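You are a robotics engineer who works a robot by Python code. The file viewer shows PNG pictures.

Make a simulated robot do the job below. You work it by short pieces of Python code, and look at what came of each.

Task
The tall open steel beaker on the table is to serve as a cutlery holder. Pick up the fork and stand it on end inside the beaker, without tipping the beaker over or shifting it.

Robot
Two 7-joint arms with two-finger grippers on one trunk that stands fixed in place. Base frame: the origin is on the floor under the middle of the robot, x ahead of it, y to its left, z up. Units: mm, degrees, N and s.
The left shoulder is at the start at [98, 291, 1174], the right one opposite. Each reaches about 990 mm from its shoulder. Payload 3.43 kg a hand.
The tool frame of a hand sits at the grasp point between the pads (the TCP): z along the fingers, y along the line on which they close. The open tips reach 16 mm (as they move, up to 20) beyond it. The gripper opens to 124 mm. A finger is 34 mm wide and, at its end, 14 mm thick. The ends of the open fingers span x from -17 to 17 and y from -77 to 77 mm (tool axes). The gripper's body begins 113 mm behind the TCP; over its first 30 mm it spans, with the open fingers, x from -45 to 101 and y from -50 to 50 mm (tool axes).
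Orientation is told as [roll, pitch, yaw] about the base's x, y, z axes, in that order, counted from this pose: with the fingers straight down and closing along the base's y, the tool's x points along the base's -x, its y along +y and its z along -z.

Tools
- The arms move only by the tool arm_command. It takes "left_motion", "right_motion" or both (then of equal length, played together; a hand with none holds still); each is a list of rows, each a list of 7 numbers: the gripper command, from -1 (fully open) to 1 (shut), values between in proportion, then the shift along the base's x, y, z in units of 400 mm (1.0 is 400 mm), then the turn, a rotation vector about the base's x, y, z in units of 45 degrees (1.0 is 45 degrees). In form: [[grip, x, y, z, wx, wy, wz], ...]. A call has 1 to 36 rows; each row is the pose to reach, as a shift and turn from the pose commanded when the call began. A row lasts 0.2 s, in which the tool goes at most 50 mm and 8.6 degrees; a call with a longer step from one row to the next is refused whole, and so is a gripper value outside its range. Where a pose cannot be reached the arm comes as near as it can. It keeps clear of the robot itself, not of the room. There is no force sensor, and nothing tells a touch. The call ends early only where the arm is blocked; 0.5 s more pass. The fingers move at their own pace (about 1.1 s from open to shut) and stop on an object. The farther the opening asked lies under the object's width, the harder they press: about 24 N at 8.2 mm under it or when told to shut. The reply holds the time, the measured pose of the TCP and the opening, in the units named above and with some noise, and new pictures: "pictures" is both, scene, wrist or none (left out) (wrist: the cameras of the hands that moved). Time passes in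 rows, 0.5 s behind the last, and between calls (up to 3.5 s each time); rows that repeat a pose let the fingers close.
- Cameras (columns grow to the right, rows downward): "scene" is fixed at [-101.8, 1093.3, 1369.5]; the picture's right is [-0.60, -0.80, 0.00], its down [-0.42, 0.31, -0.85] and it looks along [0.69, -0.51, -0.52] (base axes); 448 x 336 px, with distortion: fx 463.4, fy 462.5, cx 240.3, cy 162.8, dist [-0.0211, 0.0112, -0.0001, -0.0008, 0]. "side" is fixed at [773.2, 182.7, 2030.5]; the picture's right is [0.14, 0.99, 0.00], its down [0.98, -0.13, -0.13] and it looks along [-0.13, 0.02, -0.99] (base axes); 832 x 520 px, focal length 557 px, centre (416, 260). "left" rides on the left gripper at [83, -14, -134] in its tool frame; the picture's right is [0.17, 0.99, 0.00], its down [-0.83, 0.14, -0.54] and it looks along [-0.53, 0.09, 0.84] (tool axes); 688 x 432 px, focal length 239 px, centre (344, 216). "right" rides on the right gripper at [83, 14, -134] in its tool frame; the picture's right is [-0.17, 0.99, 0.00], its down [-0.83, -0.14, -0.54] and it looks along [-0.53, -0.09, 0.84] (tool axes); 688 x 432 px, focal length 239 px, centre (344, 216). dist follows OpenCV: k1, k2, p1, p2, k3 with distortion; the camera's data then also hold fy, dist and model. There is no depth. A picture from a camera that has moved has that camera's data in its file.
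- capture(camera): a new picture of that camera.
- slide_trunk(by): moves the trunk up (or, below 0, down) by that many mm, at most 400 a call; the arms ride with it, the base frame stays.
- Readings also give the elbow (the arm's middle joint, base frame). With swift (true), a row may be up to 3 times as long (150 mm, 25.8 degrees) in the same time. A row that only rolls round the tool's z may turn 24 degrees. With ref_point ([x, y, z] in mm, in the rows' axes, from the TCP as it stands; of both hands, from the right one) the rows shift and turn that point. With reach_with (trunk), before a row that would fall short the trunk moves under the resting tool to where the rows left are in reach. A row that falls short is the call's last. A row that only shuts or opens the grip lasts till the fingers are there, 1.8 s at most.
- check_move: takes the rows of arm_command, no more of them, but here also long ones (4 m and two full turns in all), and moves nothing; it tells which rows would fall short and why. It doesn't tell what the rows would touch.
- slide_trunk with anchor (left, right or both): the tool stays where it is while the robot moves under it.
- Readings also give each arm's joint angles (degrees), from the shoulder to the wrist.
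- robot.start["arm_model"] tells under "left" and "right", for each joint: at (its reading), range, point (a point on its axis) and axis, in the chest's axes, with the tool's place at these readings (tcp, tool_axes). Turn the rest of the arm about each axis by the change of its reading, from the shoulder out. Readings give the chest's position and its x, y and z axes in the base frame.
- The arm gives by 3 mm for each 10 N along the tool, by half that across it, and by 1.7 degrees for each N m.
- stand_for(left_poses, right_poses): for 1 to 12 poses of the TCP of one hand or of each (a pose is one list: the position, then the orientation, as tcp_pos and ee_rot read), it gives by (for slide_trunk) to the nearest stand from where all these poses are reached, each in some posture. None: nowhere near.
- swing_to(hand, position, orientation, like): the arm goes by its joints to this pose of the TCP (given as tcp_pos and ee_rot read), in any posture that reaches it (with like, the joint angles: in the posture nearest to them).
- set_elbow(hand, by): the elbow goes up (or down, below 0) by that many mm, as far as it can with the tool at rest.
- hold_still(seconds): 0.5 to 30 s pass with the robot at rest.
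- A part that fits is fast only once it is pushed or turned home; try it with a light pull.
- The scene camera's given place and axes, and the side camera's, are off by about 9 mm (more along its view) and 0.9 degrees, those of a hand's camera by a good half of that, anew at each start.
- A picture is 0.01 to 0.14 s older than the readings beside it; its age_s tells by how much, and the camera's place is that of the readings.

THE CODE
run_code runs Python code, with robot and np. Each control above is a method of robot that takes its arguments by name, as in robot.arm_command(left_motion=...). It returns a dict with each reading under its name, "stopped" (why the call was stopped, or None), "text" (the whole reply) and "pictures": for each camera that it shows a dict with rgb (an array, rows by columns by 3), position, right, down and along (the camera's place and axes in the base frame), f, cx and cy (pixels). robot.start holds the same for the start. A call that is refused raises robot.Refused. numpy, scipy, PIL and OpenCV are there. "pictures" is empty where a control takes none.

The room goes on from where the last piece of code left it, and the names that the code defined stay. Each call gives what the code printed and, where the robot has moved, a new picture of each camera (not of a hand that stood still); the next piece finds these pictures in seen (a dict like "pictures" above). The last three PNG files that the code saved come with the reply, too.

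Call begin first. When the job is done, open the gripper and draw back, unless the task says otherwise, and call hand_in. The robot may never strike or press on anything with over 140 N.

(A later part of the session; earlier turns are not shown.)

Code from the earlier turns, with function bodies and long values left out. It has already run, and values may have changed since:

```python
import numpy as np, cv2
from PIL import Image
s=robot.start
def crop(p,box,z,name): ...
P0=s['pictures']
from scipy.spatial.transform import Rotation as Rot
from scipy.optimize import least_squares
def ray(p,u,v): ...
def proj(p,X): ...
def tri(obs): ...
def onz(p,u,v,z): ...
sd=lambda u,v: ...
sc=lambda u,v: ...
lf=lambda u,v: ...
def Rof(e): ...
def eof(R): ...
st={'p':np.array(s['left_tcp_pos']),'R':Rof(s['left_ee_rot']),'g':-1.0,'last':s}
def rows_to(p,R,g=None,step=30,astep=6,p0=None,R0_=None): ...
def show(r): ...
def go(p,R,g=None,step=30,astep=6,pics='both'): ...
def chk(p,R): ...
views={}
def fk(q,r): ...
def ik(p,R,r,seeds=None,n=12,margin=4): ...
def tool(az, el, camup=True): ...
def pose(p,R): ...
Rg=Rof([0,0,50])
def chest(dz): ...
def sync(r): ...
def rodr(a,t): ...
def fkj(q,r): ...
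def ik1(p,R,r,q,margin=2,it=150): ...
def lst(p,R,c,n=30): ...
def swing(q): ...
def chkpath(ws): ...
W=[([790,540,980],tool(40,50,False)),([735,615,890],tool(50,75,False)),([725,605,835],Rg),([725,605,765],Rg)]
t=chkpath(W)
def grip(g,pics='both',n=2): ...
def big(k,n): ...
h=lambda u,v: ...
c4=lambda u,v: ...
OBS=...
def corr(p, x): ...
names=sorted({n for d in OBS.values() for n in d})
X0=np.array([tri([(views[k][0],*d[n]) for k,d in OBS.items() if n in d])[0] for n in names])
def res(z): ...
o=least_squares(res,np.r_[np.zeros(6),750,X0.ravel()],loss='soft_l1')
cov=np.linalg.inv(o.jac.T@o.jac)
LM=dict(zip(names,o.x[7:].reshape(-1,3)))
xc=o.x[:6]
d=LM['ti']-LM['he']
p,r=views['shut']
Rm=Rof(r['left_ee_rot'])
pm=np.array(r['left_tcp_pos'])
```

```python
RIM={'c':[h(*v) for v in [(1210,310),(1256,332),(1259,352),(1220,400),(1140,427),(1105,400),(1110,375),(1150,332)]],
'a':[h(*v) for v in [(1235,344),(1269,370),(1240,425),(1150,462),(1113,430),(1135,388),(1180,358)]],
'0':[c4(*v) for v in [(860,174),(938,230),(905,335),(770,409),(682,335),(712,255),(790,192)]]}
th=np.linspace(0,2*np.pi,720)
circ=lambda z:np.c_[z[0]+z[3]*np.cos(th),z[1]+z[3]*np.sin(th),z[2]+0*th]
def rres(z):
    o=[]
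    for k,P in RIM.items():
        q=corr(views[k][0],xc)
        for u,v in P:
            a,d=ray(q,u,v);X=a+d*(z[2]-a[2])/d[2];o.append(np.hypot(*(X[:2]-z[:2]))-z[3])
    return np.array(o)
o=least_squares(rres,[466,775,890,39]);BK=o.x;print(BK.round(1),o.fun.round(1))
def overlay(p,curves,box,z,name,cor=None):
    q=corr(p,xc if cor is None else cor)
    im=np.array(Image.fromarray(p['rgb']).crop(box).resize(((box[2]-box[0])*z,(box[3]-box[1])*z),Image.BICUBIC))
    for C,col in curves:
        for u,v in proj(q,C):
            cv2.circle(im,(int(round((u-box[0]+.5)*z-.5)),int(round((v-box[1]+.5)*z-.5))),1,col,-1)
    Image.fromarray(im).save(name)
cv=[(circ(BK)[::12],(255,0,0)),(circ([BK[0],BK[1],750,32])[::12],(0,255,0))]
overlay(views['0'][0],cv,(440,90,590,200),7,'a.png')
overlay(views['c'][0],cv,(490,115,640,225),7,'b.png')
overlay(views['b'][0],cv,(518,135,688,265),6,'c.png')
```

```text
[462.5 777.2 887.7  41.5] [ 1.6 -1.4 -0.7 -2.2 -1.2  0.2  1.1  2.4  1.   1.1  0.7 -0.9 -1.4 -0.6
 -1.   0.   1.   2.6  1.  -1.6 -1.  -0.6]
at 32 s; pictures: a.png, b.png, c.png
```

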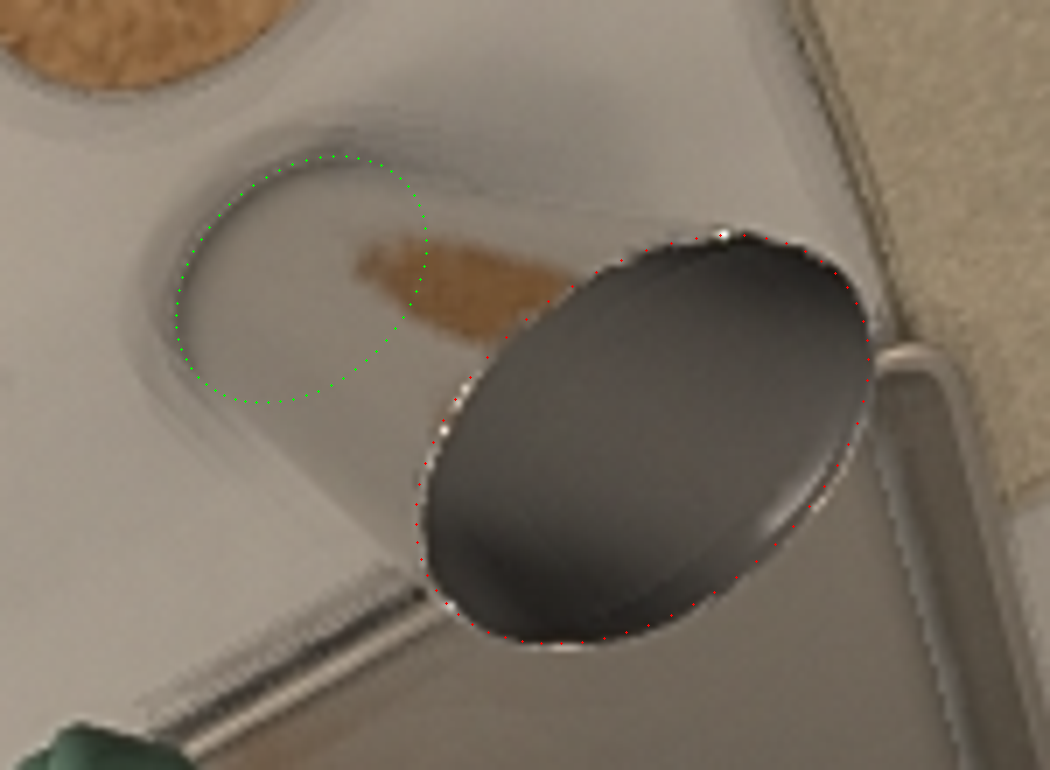

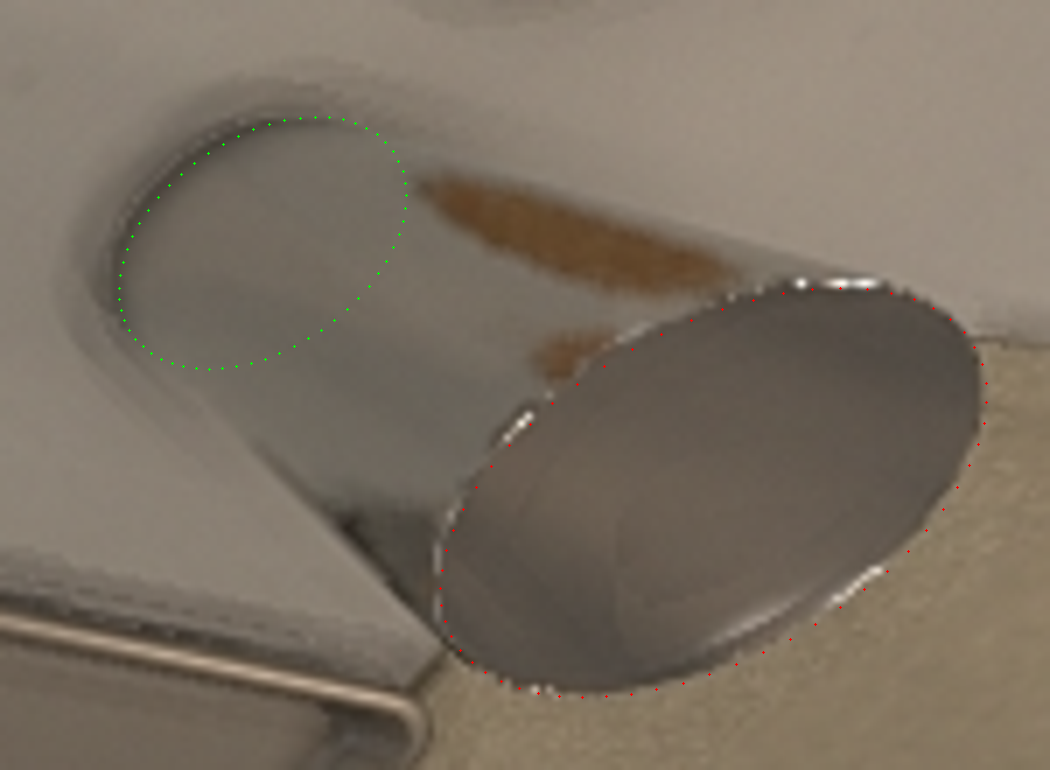

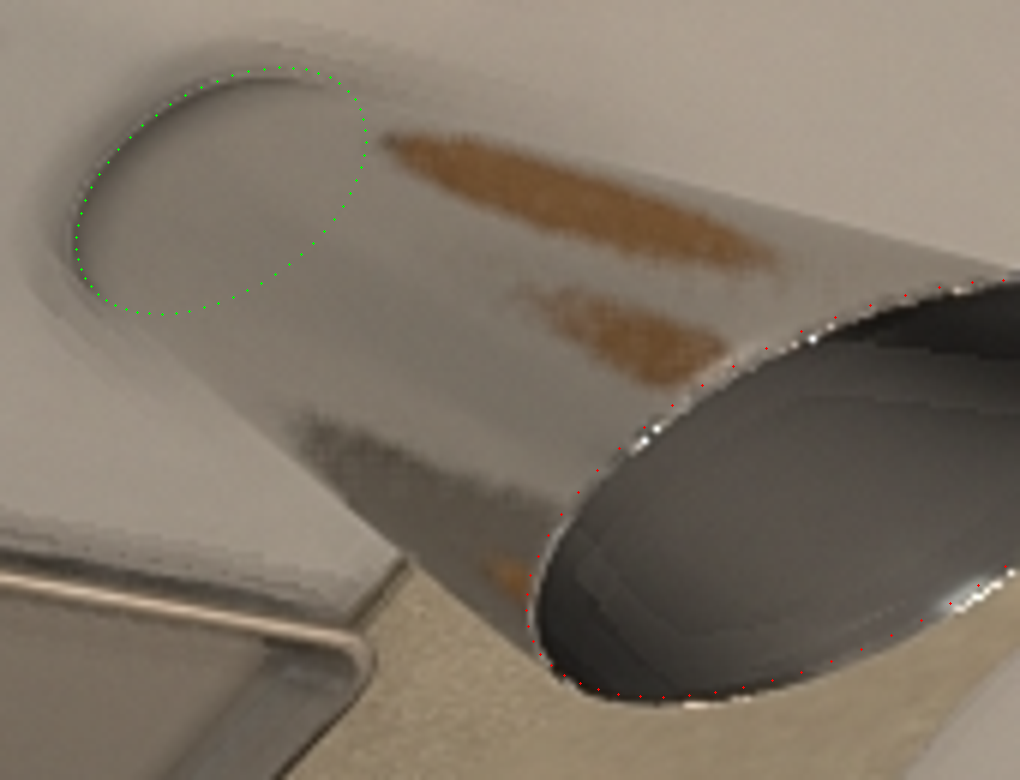

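```python
Rg=Rof([0,0,51.2]);G=np.array([721.3,604.4])
r=go([*G,800],Rg,g=0.45,step=12,pics='none')
r=go([*G,781],Rg,step=6);views['g']=(r['pictures']['left'],r)
def toolpts(r,L): return np.array(r['left_tcp_pos'])+np.array(L,float)@Rof(r['left_ee_rot']).T
overlay(views['g'][0],[(np.linspace(LM['he'],LM['ti'],30),(255,0,0)),(toolpts(r,[[x,0,31] for x in range(-17,18,2)]),(0,255,255))],(290,130,430,330),5,'a.png')
crop(r['pictures']['scene'],(120,120,240,200),8,'b.png')
```

```text
stopped None | t 33.3 [721.5, 604.8, 799.8] [0.0, 0.0, 51.4] open 34.0 q [89.7, 22.1, 12.2, 40.6, 10.2, -99.5, 16.1] elbow [404.1, 440.1, 1016.4]
stopped None | t 34.4 [720.2, 606.5, 781.4] [0.0, 0.0, 51.4] open 34.0 q [89.4, 21.9, 12.7, 38.3, 10.0, -96.9, 16.1] elbow [407.8, 440.9, 1014.9]
at 34 s; pictures: scene, left, side, a.png, b.png
```

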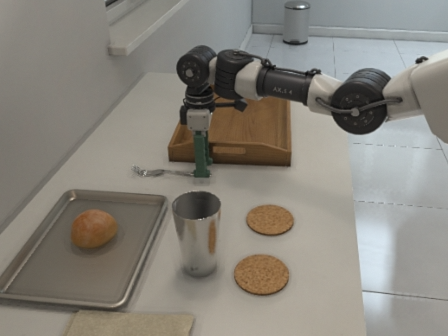

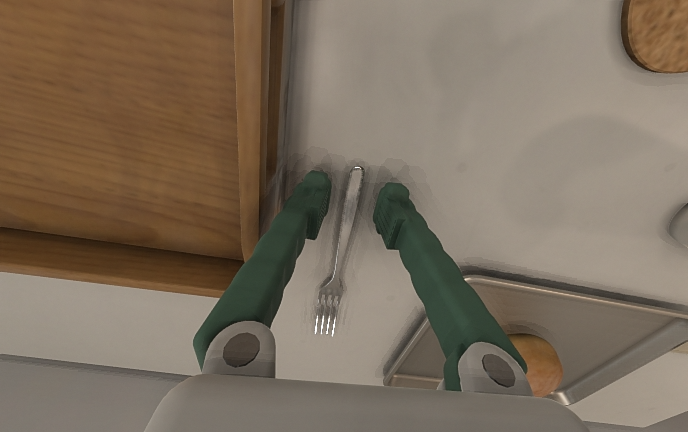

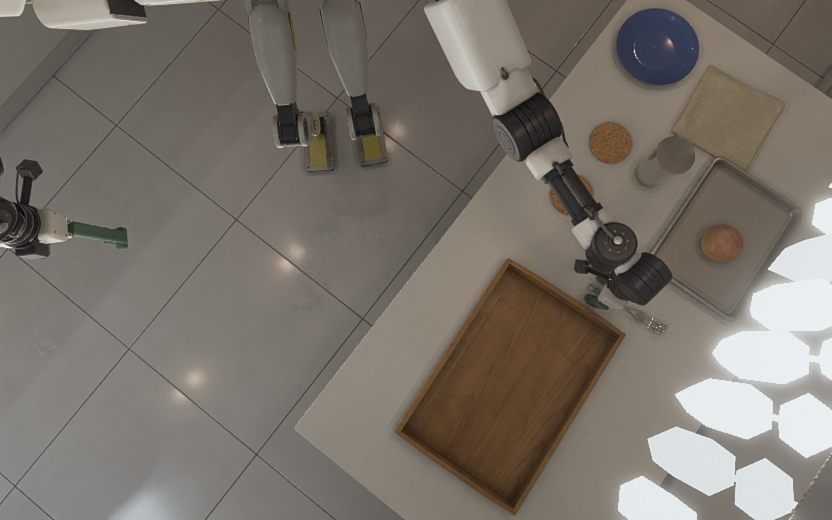

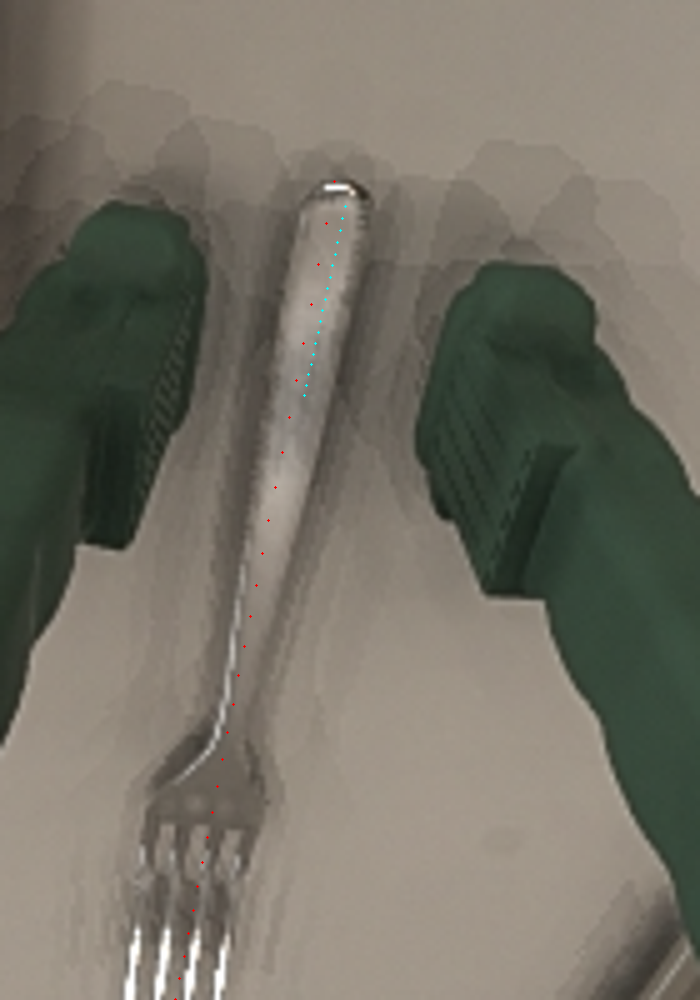

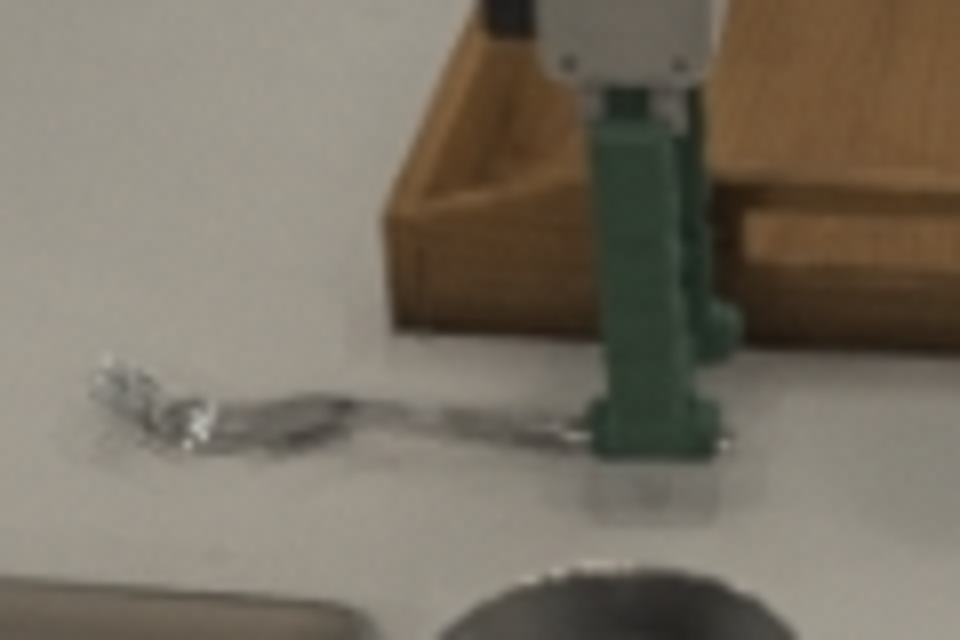

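```python
for z in (775,772,770,768.5):
    r=go([*G,z],Rg,step=3,pics='wrist' )
    print('   cmd',z,'lag',round(r['left_tcp_pos'][2]-z,1))
    if r['left_tcp_pos'][2]-z>1.3: break
overlay(r['pictures']['left'],[],(290,130,430,270),6,'a.png')
crop(robot.capture(camera='scene')['pictures']['scene'],(120,120,240,200),8,'b.png')
```

```text
stopped None | t 35.1 [720.9, 605.0, 774.5] [0.0, 0.0, 51.4] open 34.0 q [89.3, 21.9, 12.9, 37.4, 9.9, -95.8, 16.2] elbow [407.8, 440.9, 1014.9]
   cmd 775 lag -0.5
stopped None | t 35.8 [719.9, 604.4, 772.4] [0.0, 0.0, 51.4] open 34.0 q [89.0, 21.7, 13.1, 37.4, 10.0, -95.5, 16.2] elbow [401.4, 441.4, 1012.9]
   cmd 772 lag 0.4
stopped None | t 36.2 [720.6, 605.6, 768.6] [0.0, 0.0, 51.4] open 34.0 q [89.0, 21.7, 13.1, 37.1, 9.9, -95.2, 16.2] elbow [401.4, 441.4, 1012.9]
   cmd 770 lag -1.4
stopped None | t 36.7 [720.6, 605.6, 768.3] [0.0, -0.1, 51.4] open 34.0 q [89.0, 21.7, 13.2, 37.0, 9.9, -95.0, 16.2] elbow [401.4, 441.4, 1012.9]
   cmd 768.5 lag -0.2
at 37 s; pictures: scene, left, side, a.png, b.png
```

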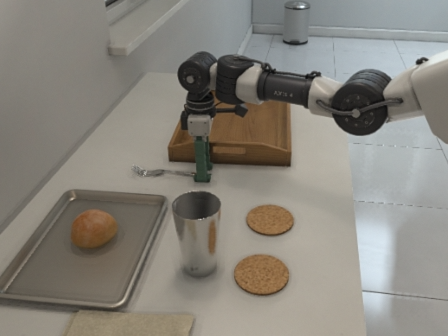

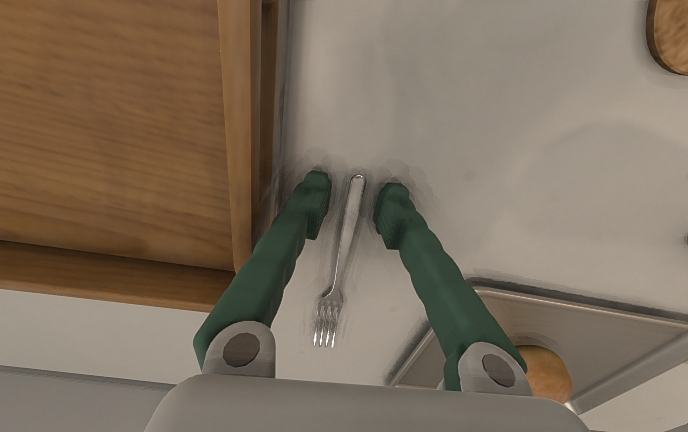

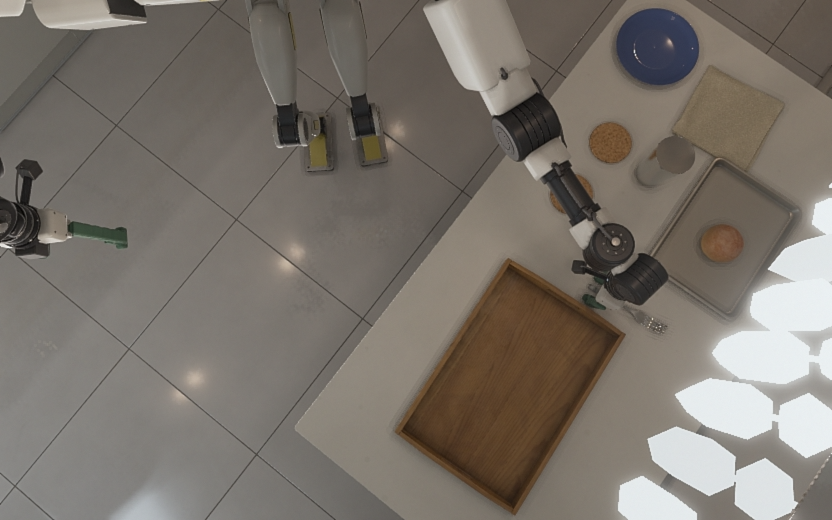

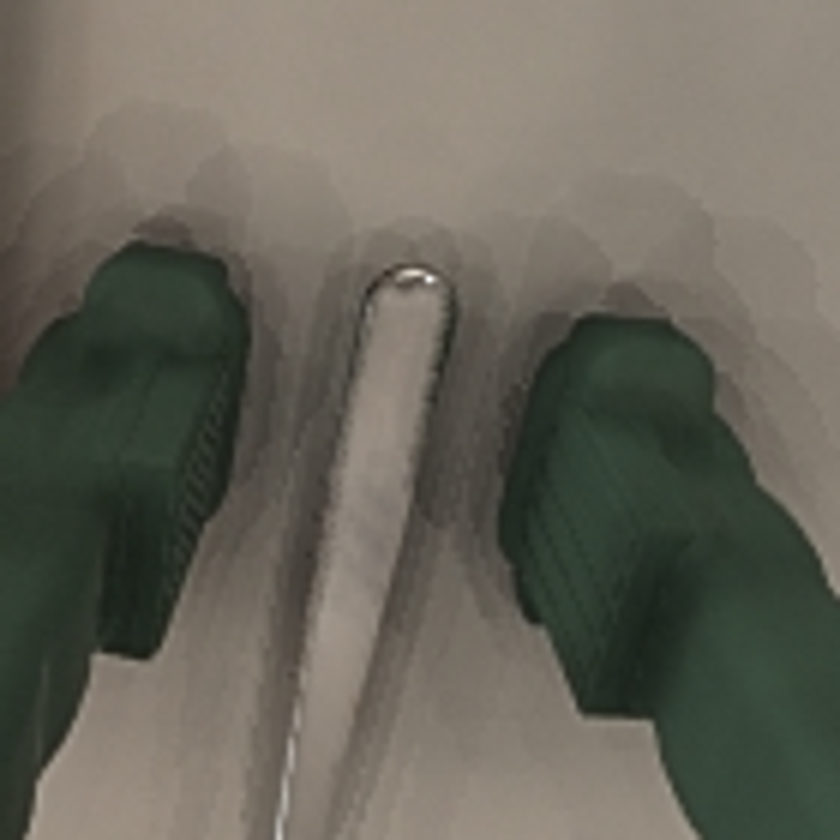

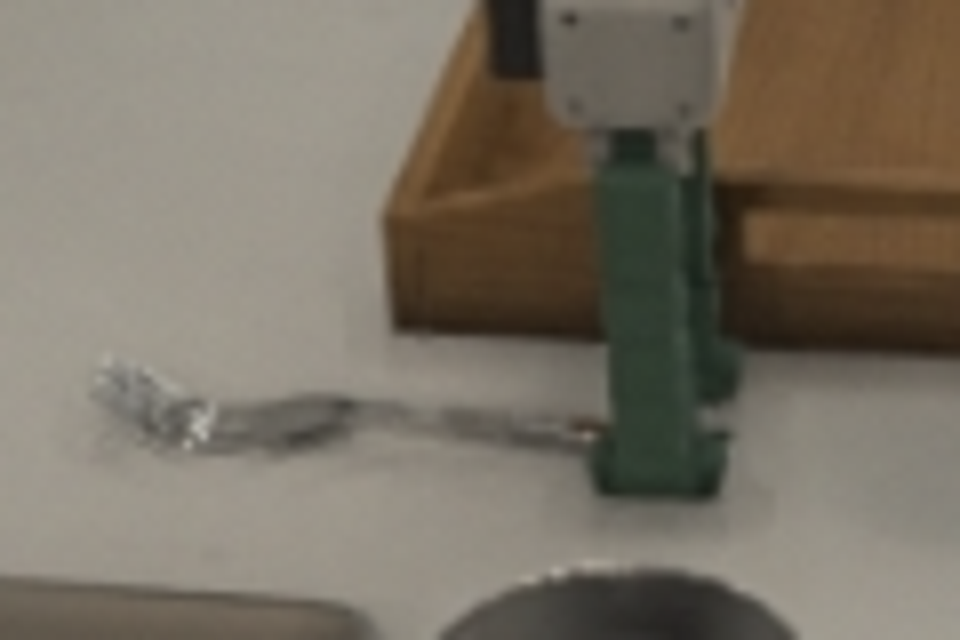

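```python
def avg(n=5):
    A=[];Q=[]
    for _ in range(n):
        r=robot.hold_still(seconds=0.5);A.append(r['left_tcp_pos']);Q.append(r['left_joint angles'])
    return np.mean(A,0),np.mean(Q,0)
a,q=avg();print(768.5,a.round(2),q.round(2))
for z in (767,765.5):
    r=go([*G,z],Rg,step=3,pics='none')
    a,q=avg();print(z,a.round(2),q.round(2))
    if a[2]-z>0.7: break
crop(robot.capture(camera='left')['pictures']['left'],(290,130,430,270),6,'a.png')
crop(robot.capture(camera='scene')['pictures']['scene'],(120,120,240,200),8,'b.png')
```

```text
768.5 [720.6 605.6 768.2] [ 89.1  21.7  13.2  36.9   9.9 -95.   16.2]
stopped None | t 39.6 [720.7, 605.6, 768.2] [-0.1, 0.0, 51.4] open 34.0 q [89.3, 21.8, 13.2, 36.3, 9.8, -94.7, 16.2] elbow [404.9, 441.0, 1014.9]
767 [720.7 605.6 768.2] [ 89.3  21.8  13.2  36.3   9.8 -94.8  16.2]
at 42 s; pictures: scene, side, a.png, b.png
```

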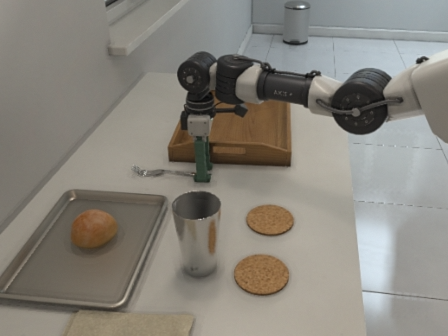

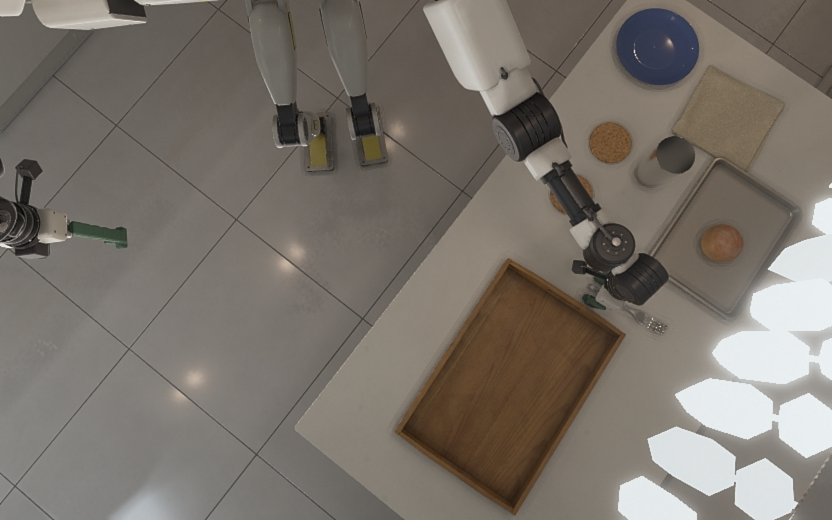

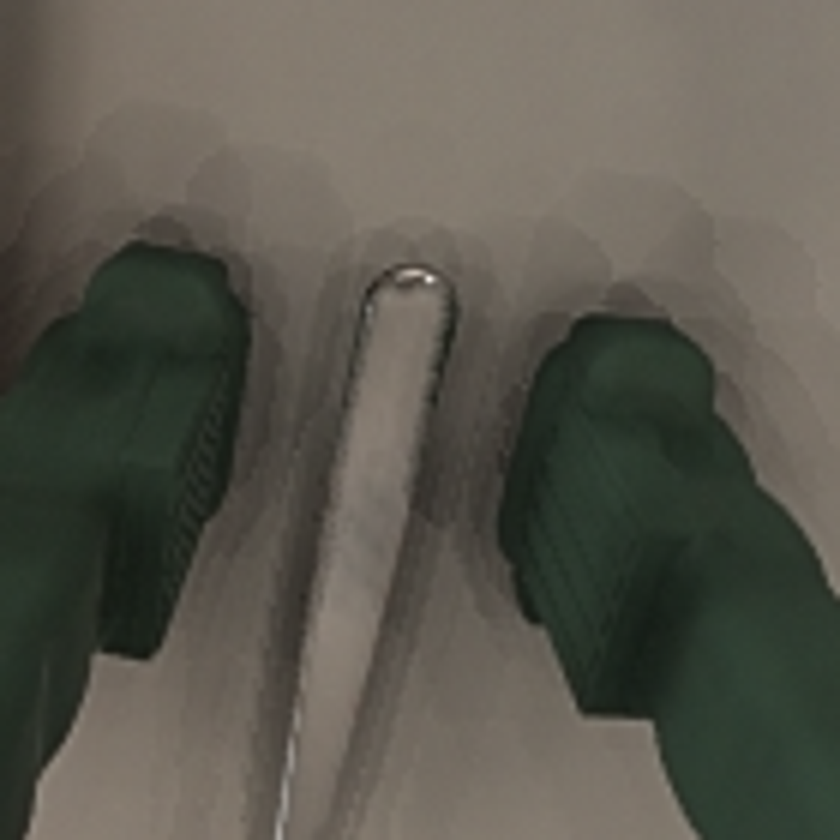

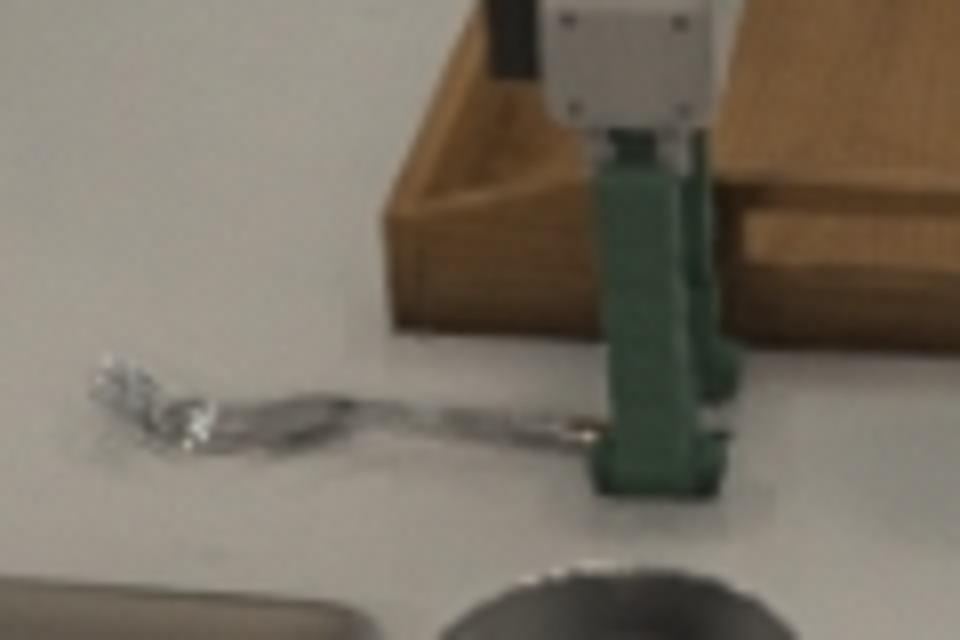

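```python
r=go([*G,769.3],Rg,step=3,pics='none')
r=grip(0.72,pics='none',n=1)
r=grip(1.0,n=3);views['h']=(r['pictures']['left'],r)
crop(r['pictures']['left'],(290,150,410,360),4,'a.png')
crop(r['pictures']['scene'],(120,120,240,200),8,'b.png')
```

```text
stopped None | t 42.6 [720.8, 605.9, 768.3] [0.0, 0.1, 51.3] open 34.0 q [89.3, 21.8, 13.2, 36.5, 9.8, -95.0, 16.2] elbow [404.9, 441.0, 1014.9]
stopped None | t 43.1 [720.8, 605.9, 769.4] [0.0, 0.1, 51.3] open 16.8 q [89.6, 21.9, 13.2, 35.9, 9.7, -94.7, 16.2] elbow [407.9, 445.2, 1017.7]
stopped None | t 44.3 [720.8, 605.9, 769.7] [0.0, 0.1, 51.3] open 0.0 q [89.6, 21.9, 13.2, 36.0, 9.7, -94.7, 16.2] elbow [407.9, 445.2, 1017.7]
at 44 s; pictures: scene, left, side, a.png, b.png
```

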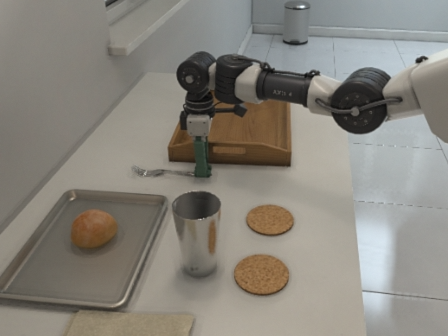

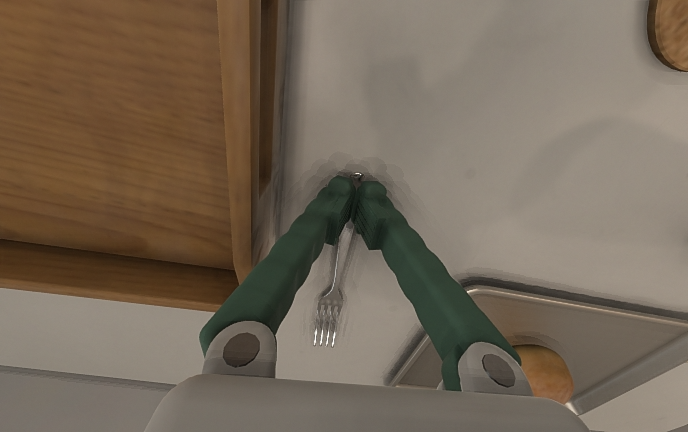

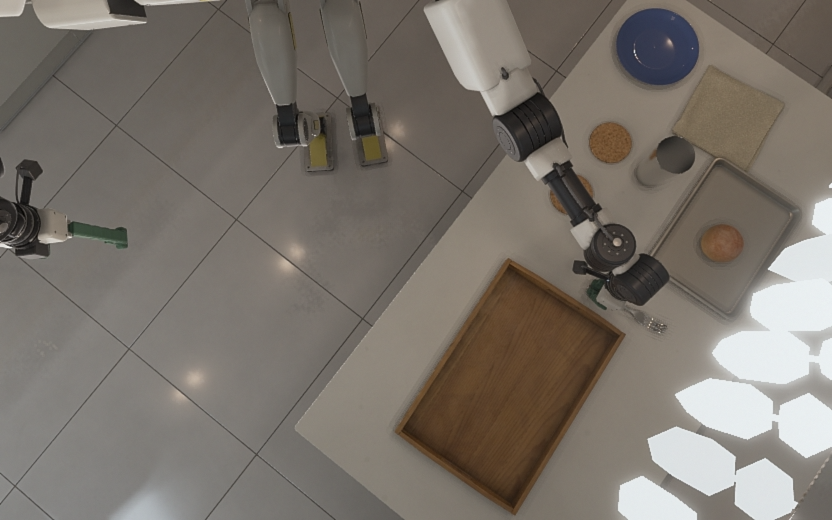

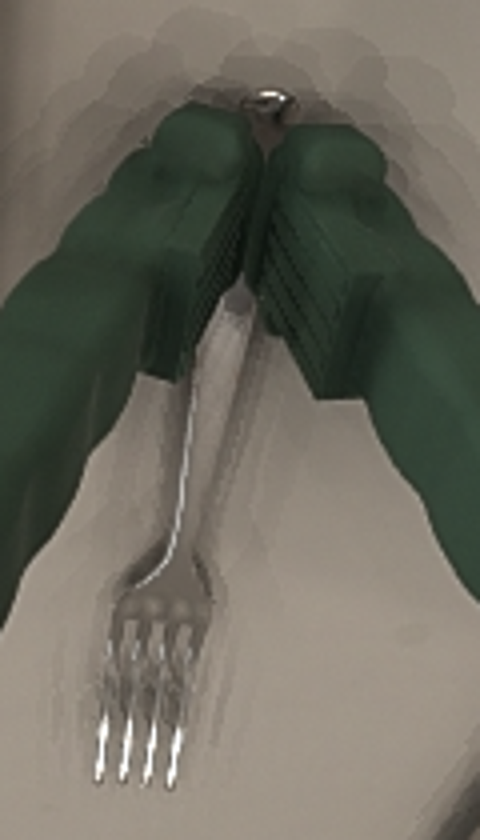

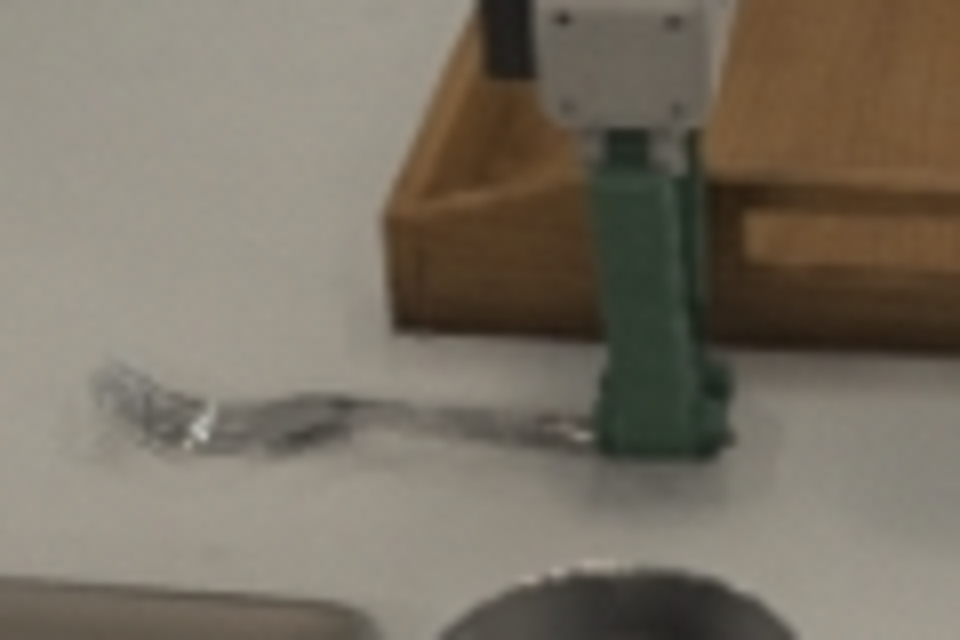

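```python
r=grip(0.66,pics='none',n=2)
dF=np.array([np.cos(np.radians(51.2)),np.sin(np.radians(51.2))]);nF=np.array([-dF[1],dF[0]])
G2=G+9*dF-0.8*nF
r=go([*G2,772],Rg,step=4,pics='none')
for z in (769,767.5,766,764.5):
    r=go([*G2,z],Rg,step=2,pics='none')
    a,q=avg(2);print('  cmd',z,a.round(2),q.round(2))
    if a[2]-z>1.6: break
crop(robot.capture(camera='left')['pictures']['left'],(290,130,430,270),6,'a.png')
crop(robot.capture(camera='scene')['pictures']['scene'],(120,120,240,200),8,'b.png')
```

```text
stopped None | t 45.3 [720.7, 605.9, 769.7] [0.0, 0.1, 51.3] open 20.6 q [89.6, 21.9, 13.2, 36.0, 9.7, -94.7, 16.2] elbow [408.9, 441.2, 1016.6]
stopped None | t 46.3 [728.6, 611.5, 771.0] [0.0, 0.1, 51.3] open 20.6 q [93.0, 22.7, 12.5, 29.8, 8.8, -91.9, 16.7] elbow [412.6, 445.1, 1037.6]
stopped None | t 47.0 [726.8, 612.0, 769.3] [-0.1, 0.1, 51.3] open 20.6 q [92.8, 22.7, 12.7, 29.9, 8.7, -91.6, 16.7] elbow [413.2, 444.5, 1035.1]
  cmd 769 [726.7 612.  769.3] [ 92.7  22.7  12.7  29.9   8.7 -91.6  16.7]
stopped None | t 48.4 [727.6, 611.3, 768.7] [0.0, 0.1, 51.3] open 20.6 q [92.8, 22.7, 12.7, 29.7, 8.7, -91.4, 16.7] elbow [413.2, 444.5, 1035.1]
  cmd 767.5 [727.6 611.4 768.7] [ 92.8  22.7  12.7  29.7   8.7 -91.5  16.7]
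stopped None | t 49.8 [727.6, 611.4, 768.7] [-0.1, 0.0, 51.3] open 20.6 q [92.9, 22.7, 12.7, 29.5, 8.7, -91.3, 16.7] elbow [415.3, 445.3, 1036.1]
  cmd 766 [727.6 611.4 768.7] [ 92.9  22.7  12.7  29.5   8.7 -91.3  16.7]
at 51 s; pictures: scene, left, side, a.png, b.png
```

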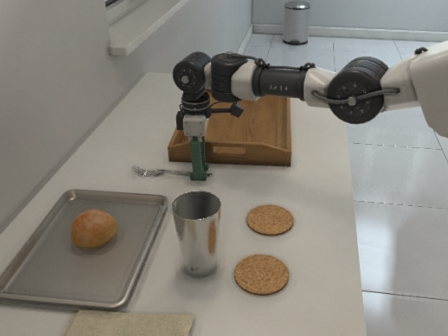

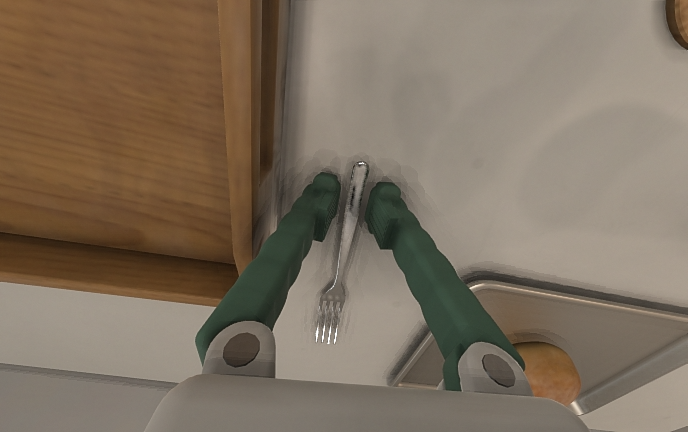

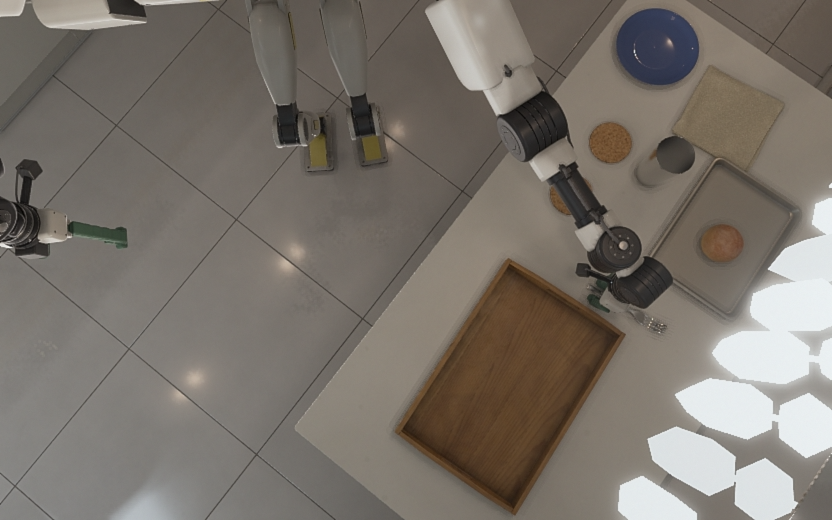

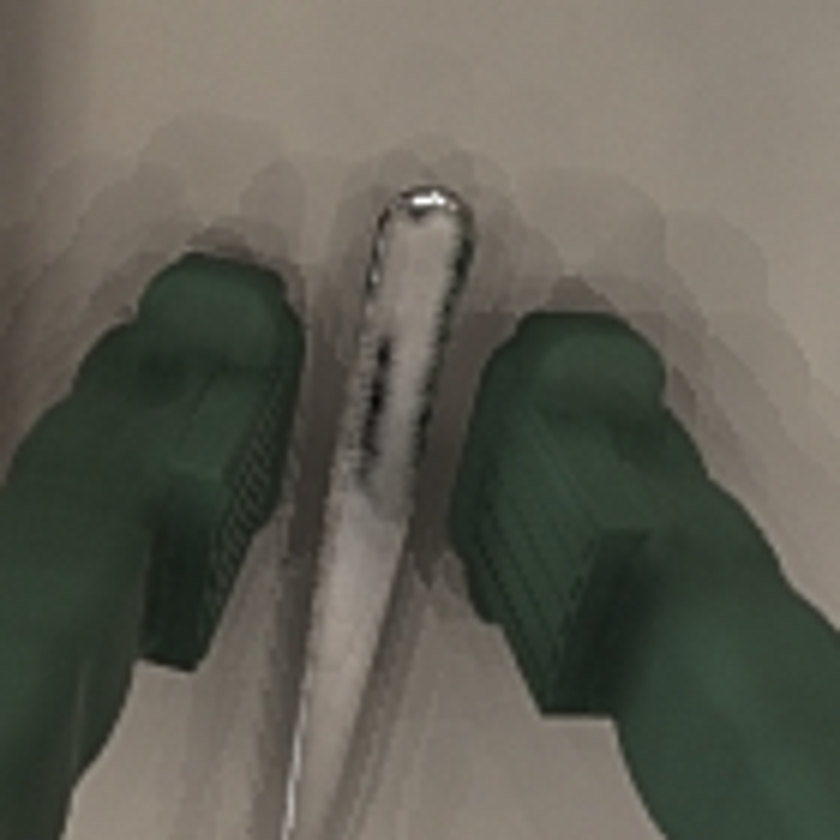

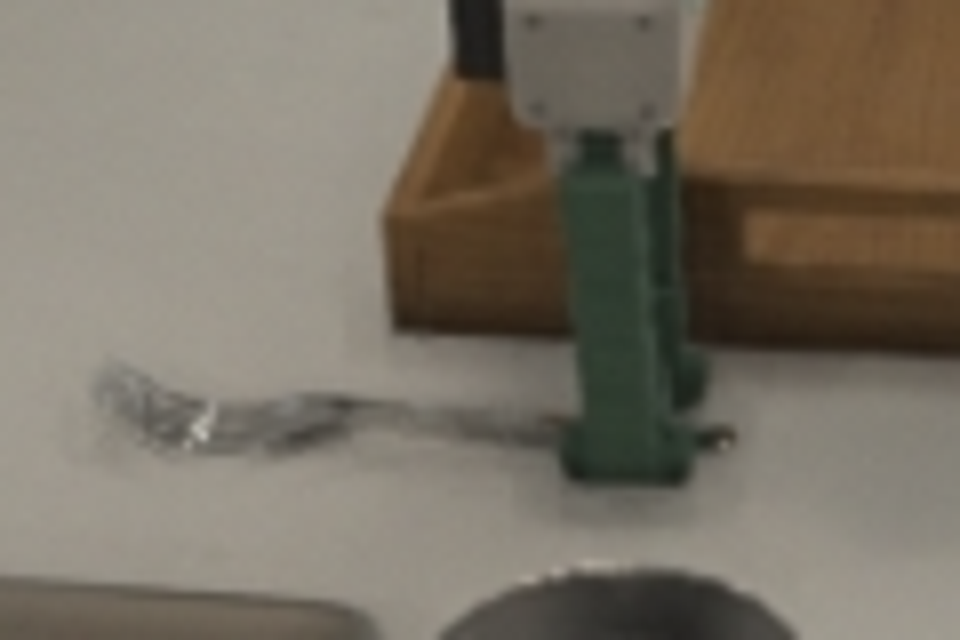

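```python
r=go([*G2,767],Rg,step=2,pics='none')
r=grip(1.0,n=3);views['h']=(r['pictures']['left'],r)
crop(r['pictures']['left'],(290,150,410,360),4,'a.png')
crop(r['pictures']['scene'],(120,120,240,200),8,'b.png')
```

```text
stopped None | t 51.1 [727.6, 611.4, 768.7] [-0.1, 0.1, 51.3] open 20.6 q [92.8, 22.7, 12.7, 29.6, 8.7, -91.4, 16.7] elbow [415.3, 445.3, 1036.1]
stopped None | t 52.7 [727.6, 613.1, 768.2] [-0.1, 0.1, 51.3] open 9.4 q [92.8, 22.7, 12.7, 29.5, 8.7, -91.3, 16.7] elbow [413.9, 443.3, 1035.2]
at 53 s; pictures: scene, left, side, a.png, b.png
```

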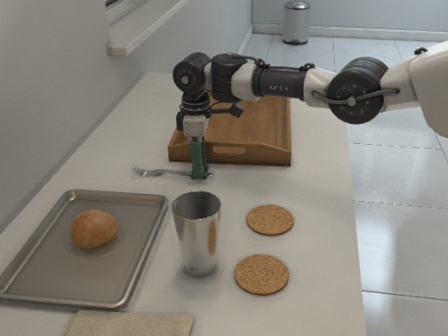

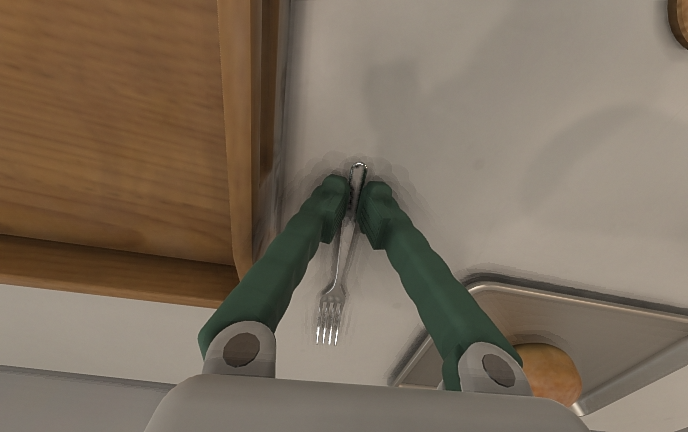

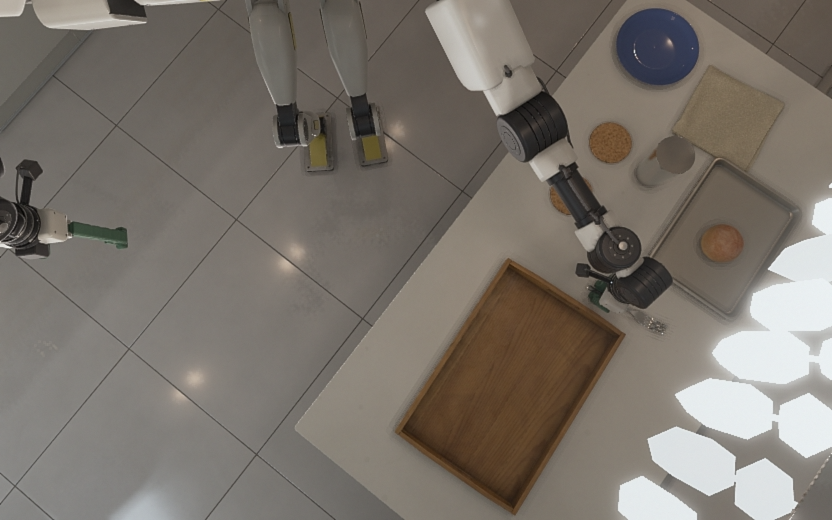

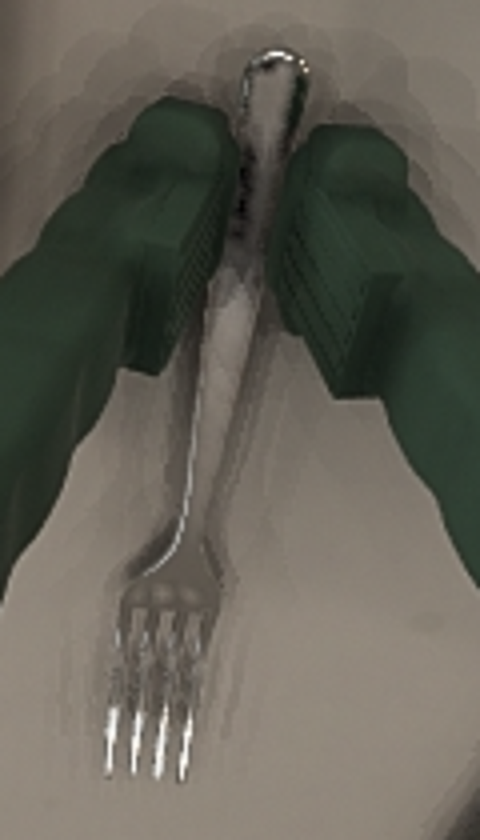

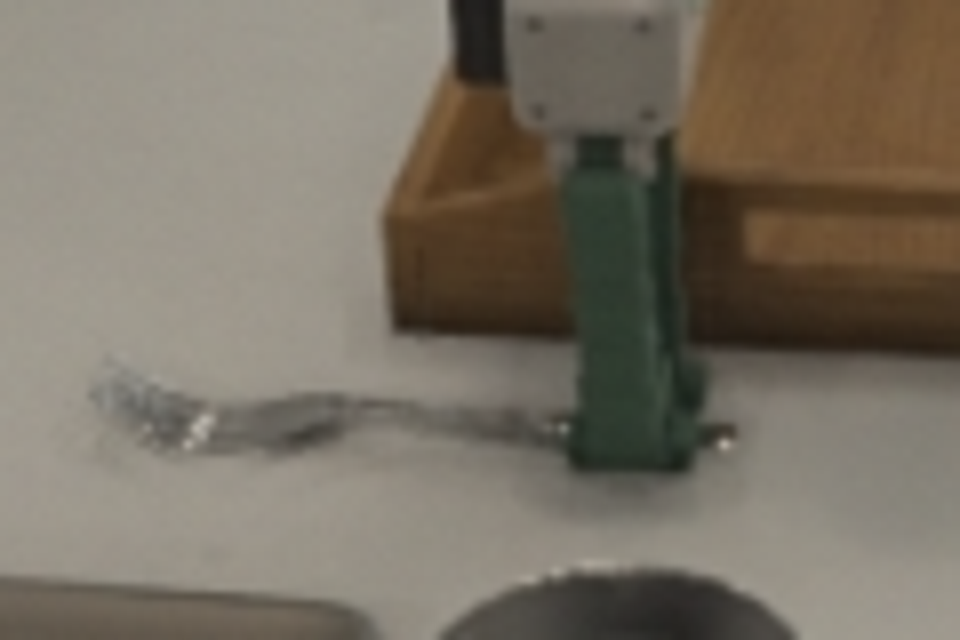

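```python
r=go([*G2,788],Rg,step=3);views['i']=(r['pictures']['left'],r)
crop(r['pictures']['left'],(290,150,410,360),4,'a.png')
crop(r['pictures']['scene'],(120,120,240,200),8,'b.png')
```

```text
stopped None | t 54.5 [727.3, 611.7, 788.4] [0.0, 0.0, 51.2] open 9.4 q [92.4, 22.8, 12.3, 33.6, 9.2, -95.1, 16.3] elbow [412.4, 445.1, 1032.8]
at 55 s; pictures: scene, left, side, a.png, b.png
```

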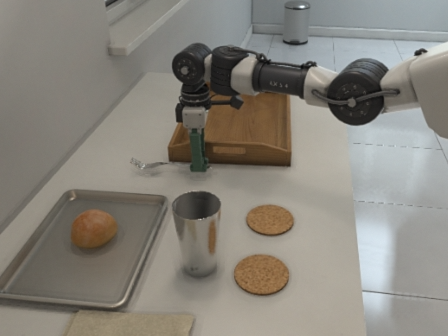

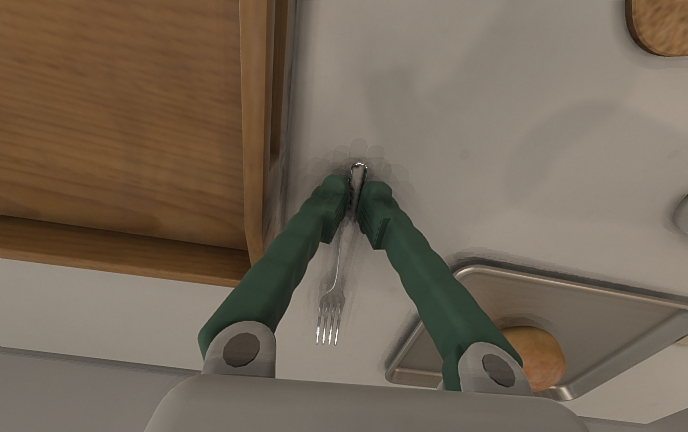

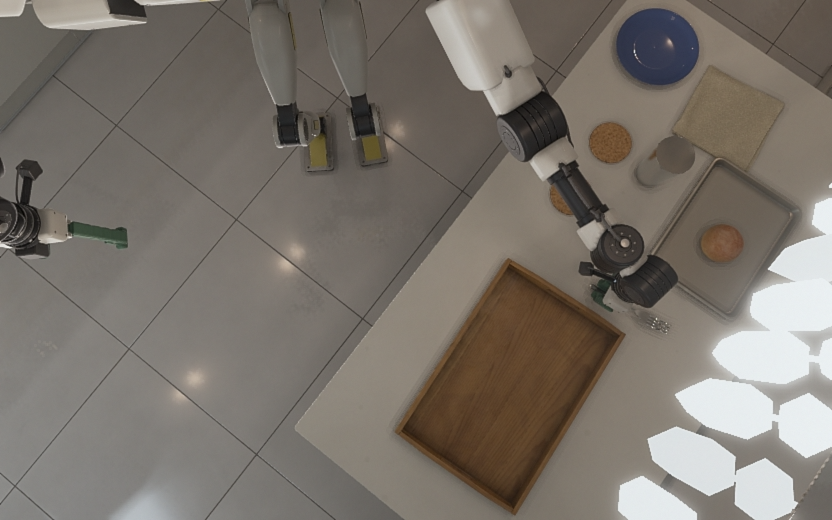

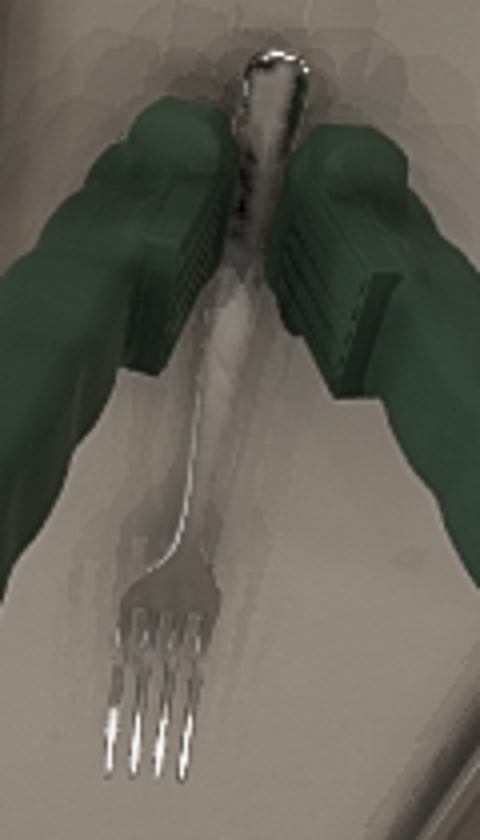

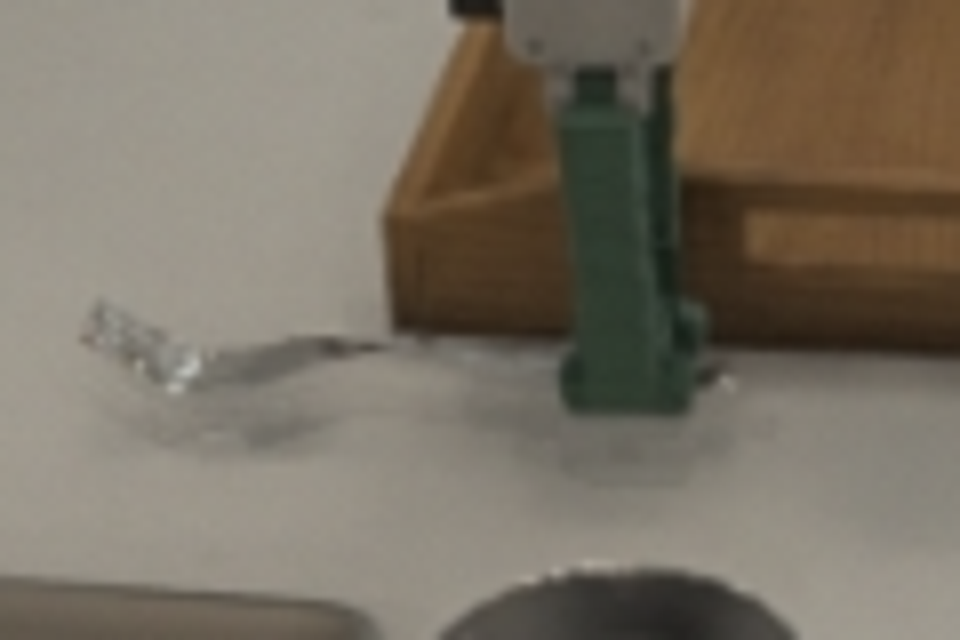

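```python
def roll(R,a): return R@Rot.from_rotvec([0,0,a],degrees=True).as_matrix()
TI=np.array([-161,0,-4.])
def place(az,zt,el=6,rt=-10):
    R=tool(az,el,True);a=np.array([np.cos(np.radians(az)),np.sin(np.radians(az)),0])
    return np.array([BK[0],BK[1],zt])+rt*a-R@TI,R
def sim(ws,c,q):
    p,R=st['p'],st['R']
    for p1,R1 in ws:
        for row in rows_to(p1,R1,p0=p,R0_=R,step=25,astep=8):
            q2=ik1(p+np.array(row[1:4])*400,Rot.from_rotvec(np.array(row[4:])*45,degrees=True).as_matrix()@R,c,q,it=40)
            if q2 is None: print('fail',p1,q.round());return
            q=q2
        p,R=np.array(p1,float),R1;J=fk(q,c)[2];print(p.round(),q.round(),'elbow',J[3].round(),'wrist',J[4].round())
for az in (35,50):
    Rl=tool(az,6,False)
    W=[([727,611,840],Rg),([760,620,960],tool(50,45,False)),([720,620,1070],Rl),([720,620,1070],roll(Rl,90)),([720,620,1070],roll(Rl,179.9)),place(az,920),place(az,757)]
    chkpath(W);sim(W,st['last'],np.array(st['last']['left_joint angles']))
```

```text
left hand would fall short: row 5, 6, 7 (row 5: the arm would meet the robot's body; short by 0.0 mm and 40.0 degrees; another posture of the arm reaches the last pose; with reach_with the robot looks for a place from which the rows are in reach)
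[727. 611. 840.] [  94.   23.   11.   40.   10. -102.   16.] elbow [ 413.  448. 1041.] wrist [ 663.  566. 1068.]
[760. 620. 960.] [ 76.  32. -12.  84.  18. -92.  29.] elbow [337. 489. 965.] wrist [ 588.  475. 1082.]
[ 720.  620. 1070.] [ 57.  54. -22. 109.  34. -62.  34.] elbow [213. 596. 987.] wrist [ 462.  488. 1041.]
[ 720.  620. 1070.] [ 76.  70. -53. 110.  28. -67. -29.] elbow [ 212.  644. 1090.] wrist [ 454.  513. 1064.]
[ 720.  620. 1070.] [  96.   74.  -77.  110.   23.  -68. -106.] elbow [ 216.  652. 1134.] wrist [ 453.  521. 1079.]
[ 471.  783. 1080.] [ 86. 118. -90. 124.  33. -40. -90.] elbow [ -27.  646. 1282.] wrist [ 192.  650. 1112.]
[471. 783. 917.] [  82.   96. -114.  108.   67.  -38. -101.] elbow [  75.  676. 1188.] wrist [192. 647. 939.]
left hand would fall short: row 5 (row 5: the arm would meet the robot's body; short by 0.0 mm and 33.0 degrees; another posture of the arm reaches the last pose; with reach_with the robot looks for a place from which the rows are in reach)
[727. 611. 840.] [  94.   23.   11.   40.   10. -102.   16.] elbow [ 413.  448. 1041.] wrist [ 663.  566. 1068.]
[760. 620. 960.] [ 76.  32. -12.  84.  18. -92.  29.] elbow [337. 489. 965.] wrist [ 588.  475. 1082.]
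[ 720.  620. 1070.] [ 120.   65. -107.  104.   35.  -89.   74.] elbow [ 285.  625. 1168.] wrist [ 501.  480. 1074.]
[ 720.  620. 1070.] [117.  67. -94. 105.  -5. -88.  15.] elbow [ 275.  631. 1165.] wrist [ 504.  483. 1116.]
[ 720.  620. 1070.] [113.  64. -81. 103. -46. -89. -44.] elbow [ 289.  622. 1156.] wrist [ 523.  473. 1153.]
fail [ 469.48234963  785.45601425 1079.6999113 ] [ 152.   78. -126.  118.  -64.  -82.  -16.]
at 55 s; pictures: scene, side
```

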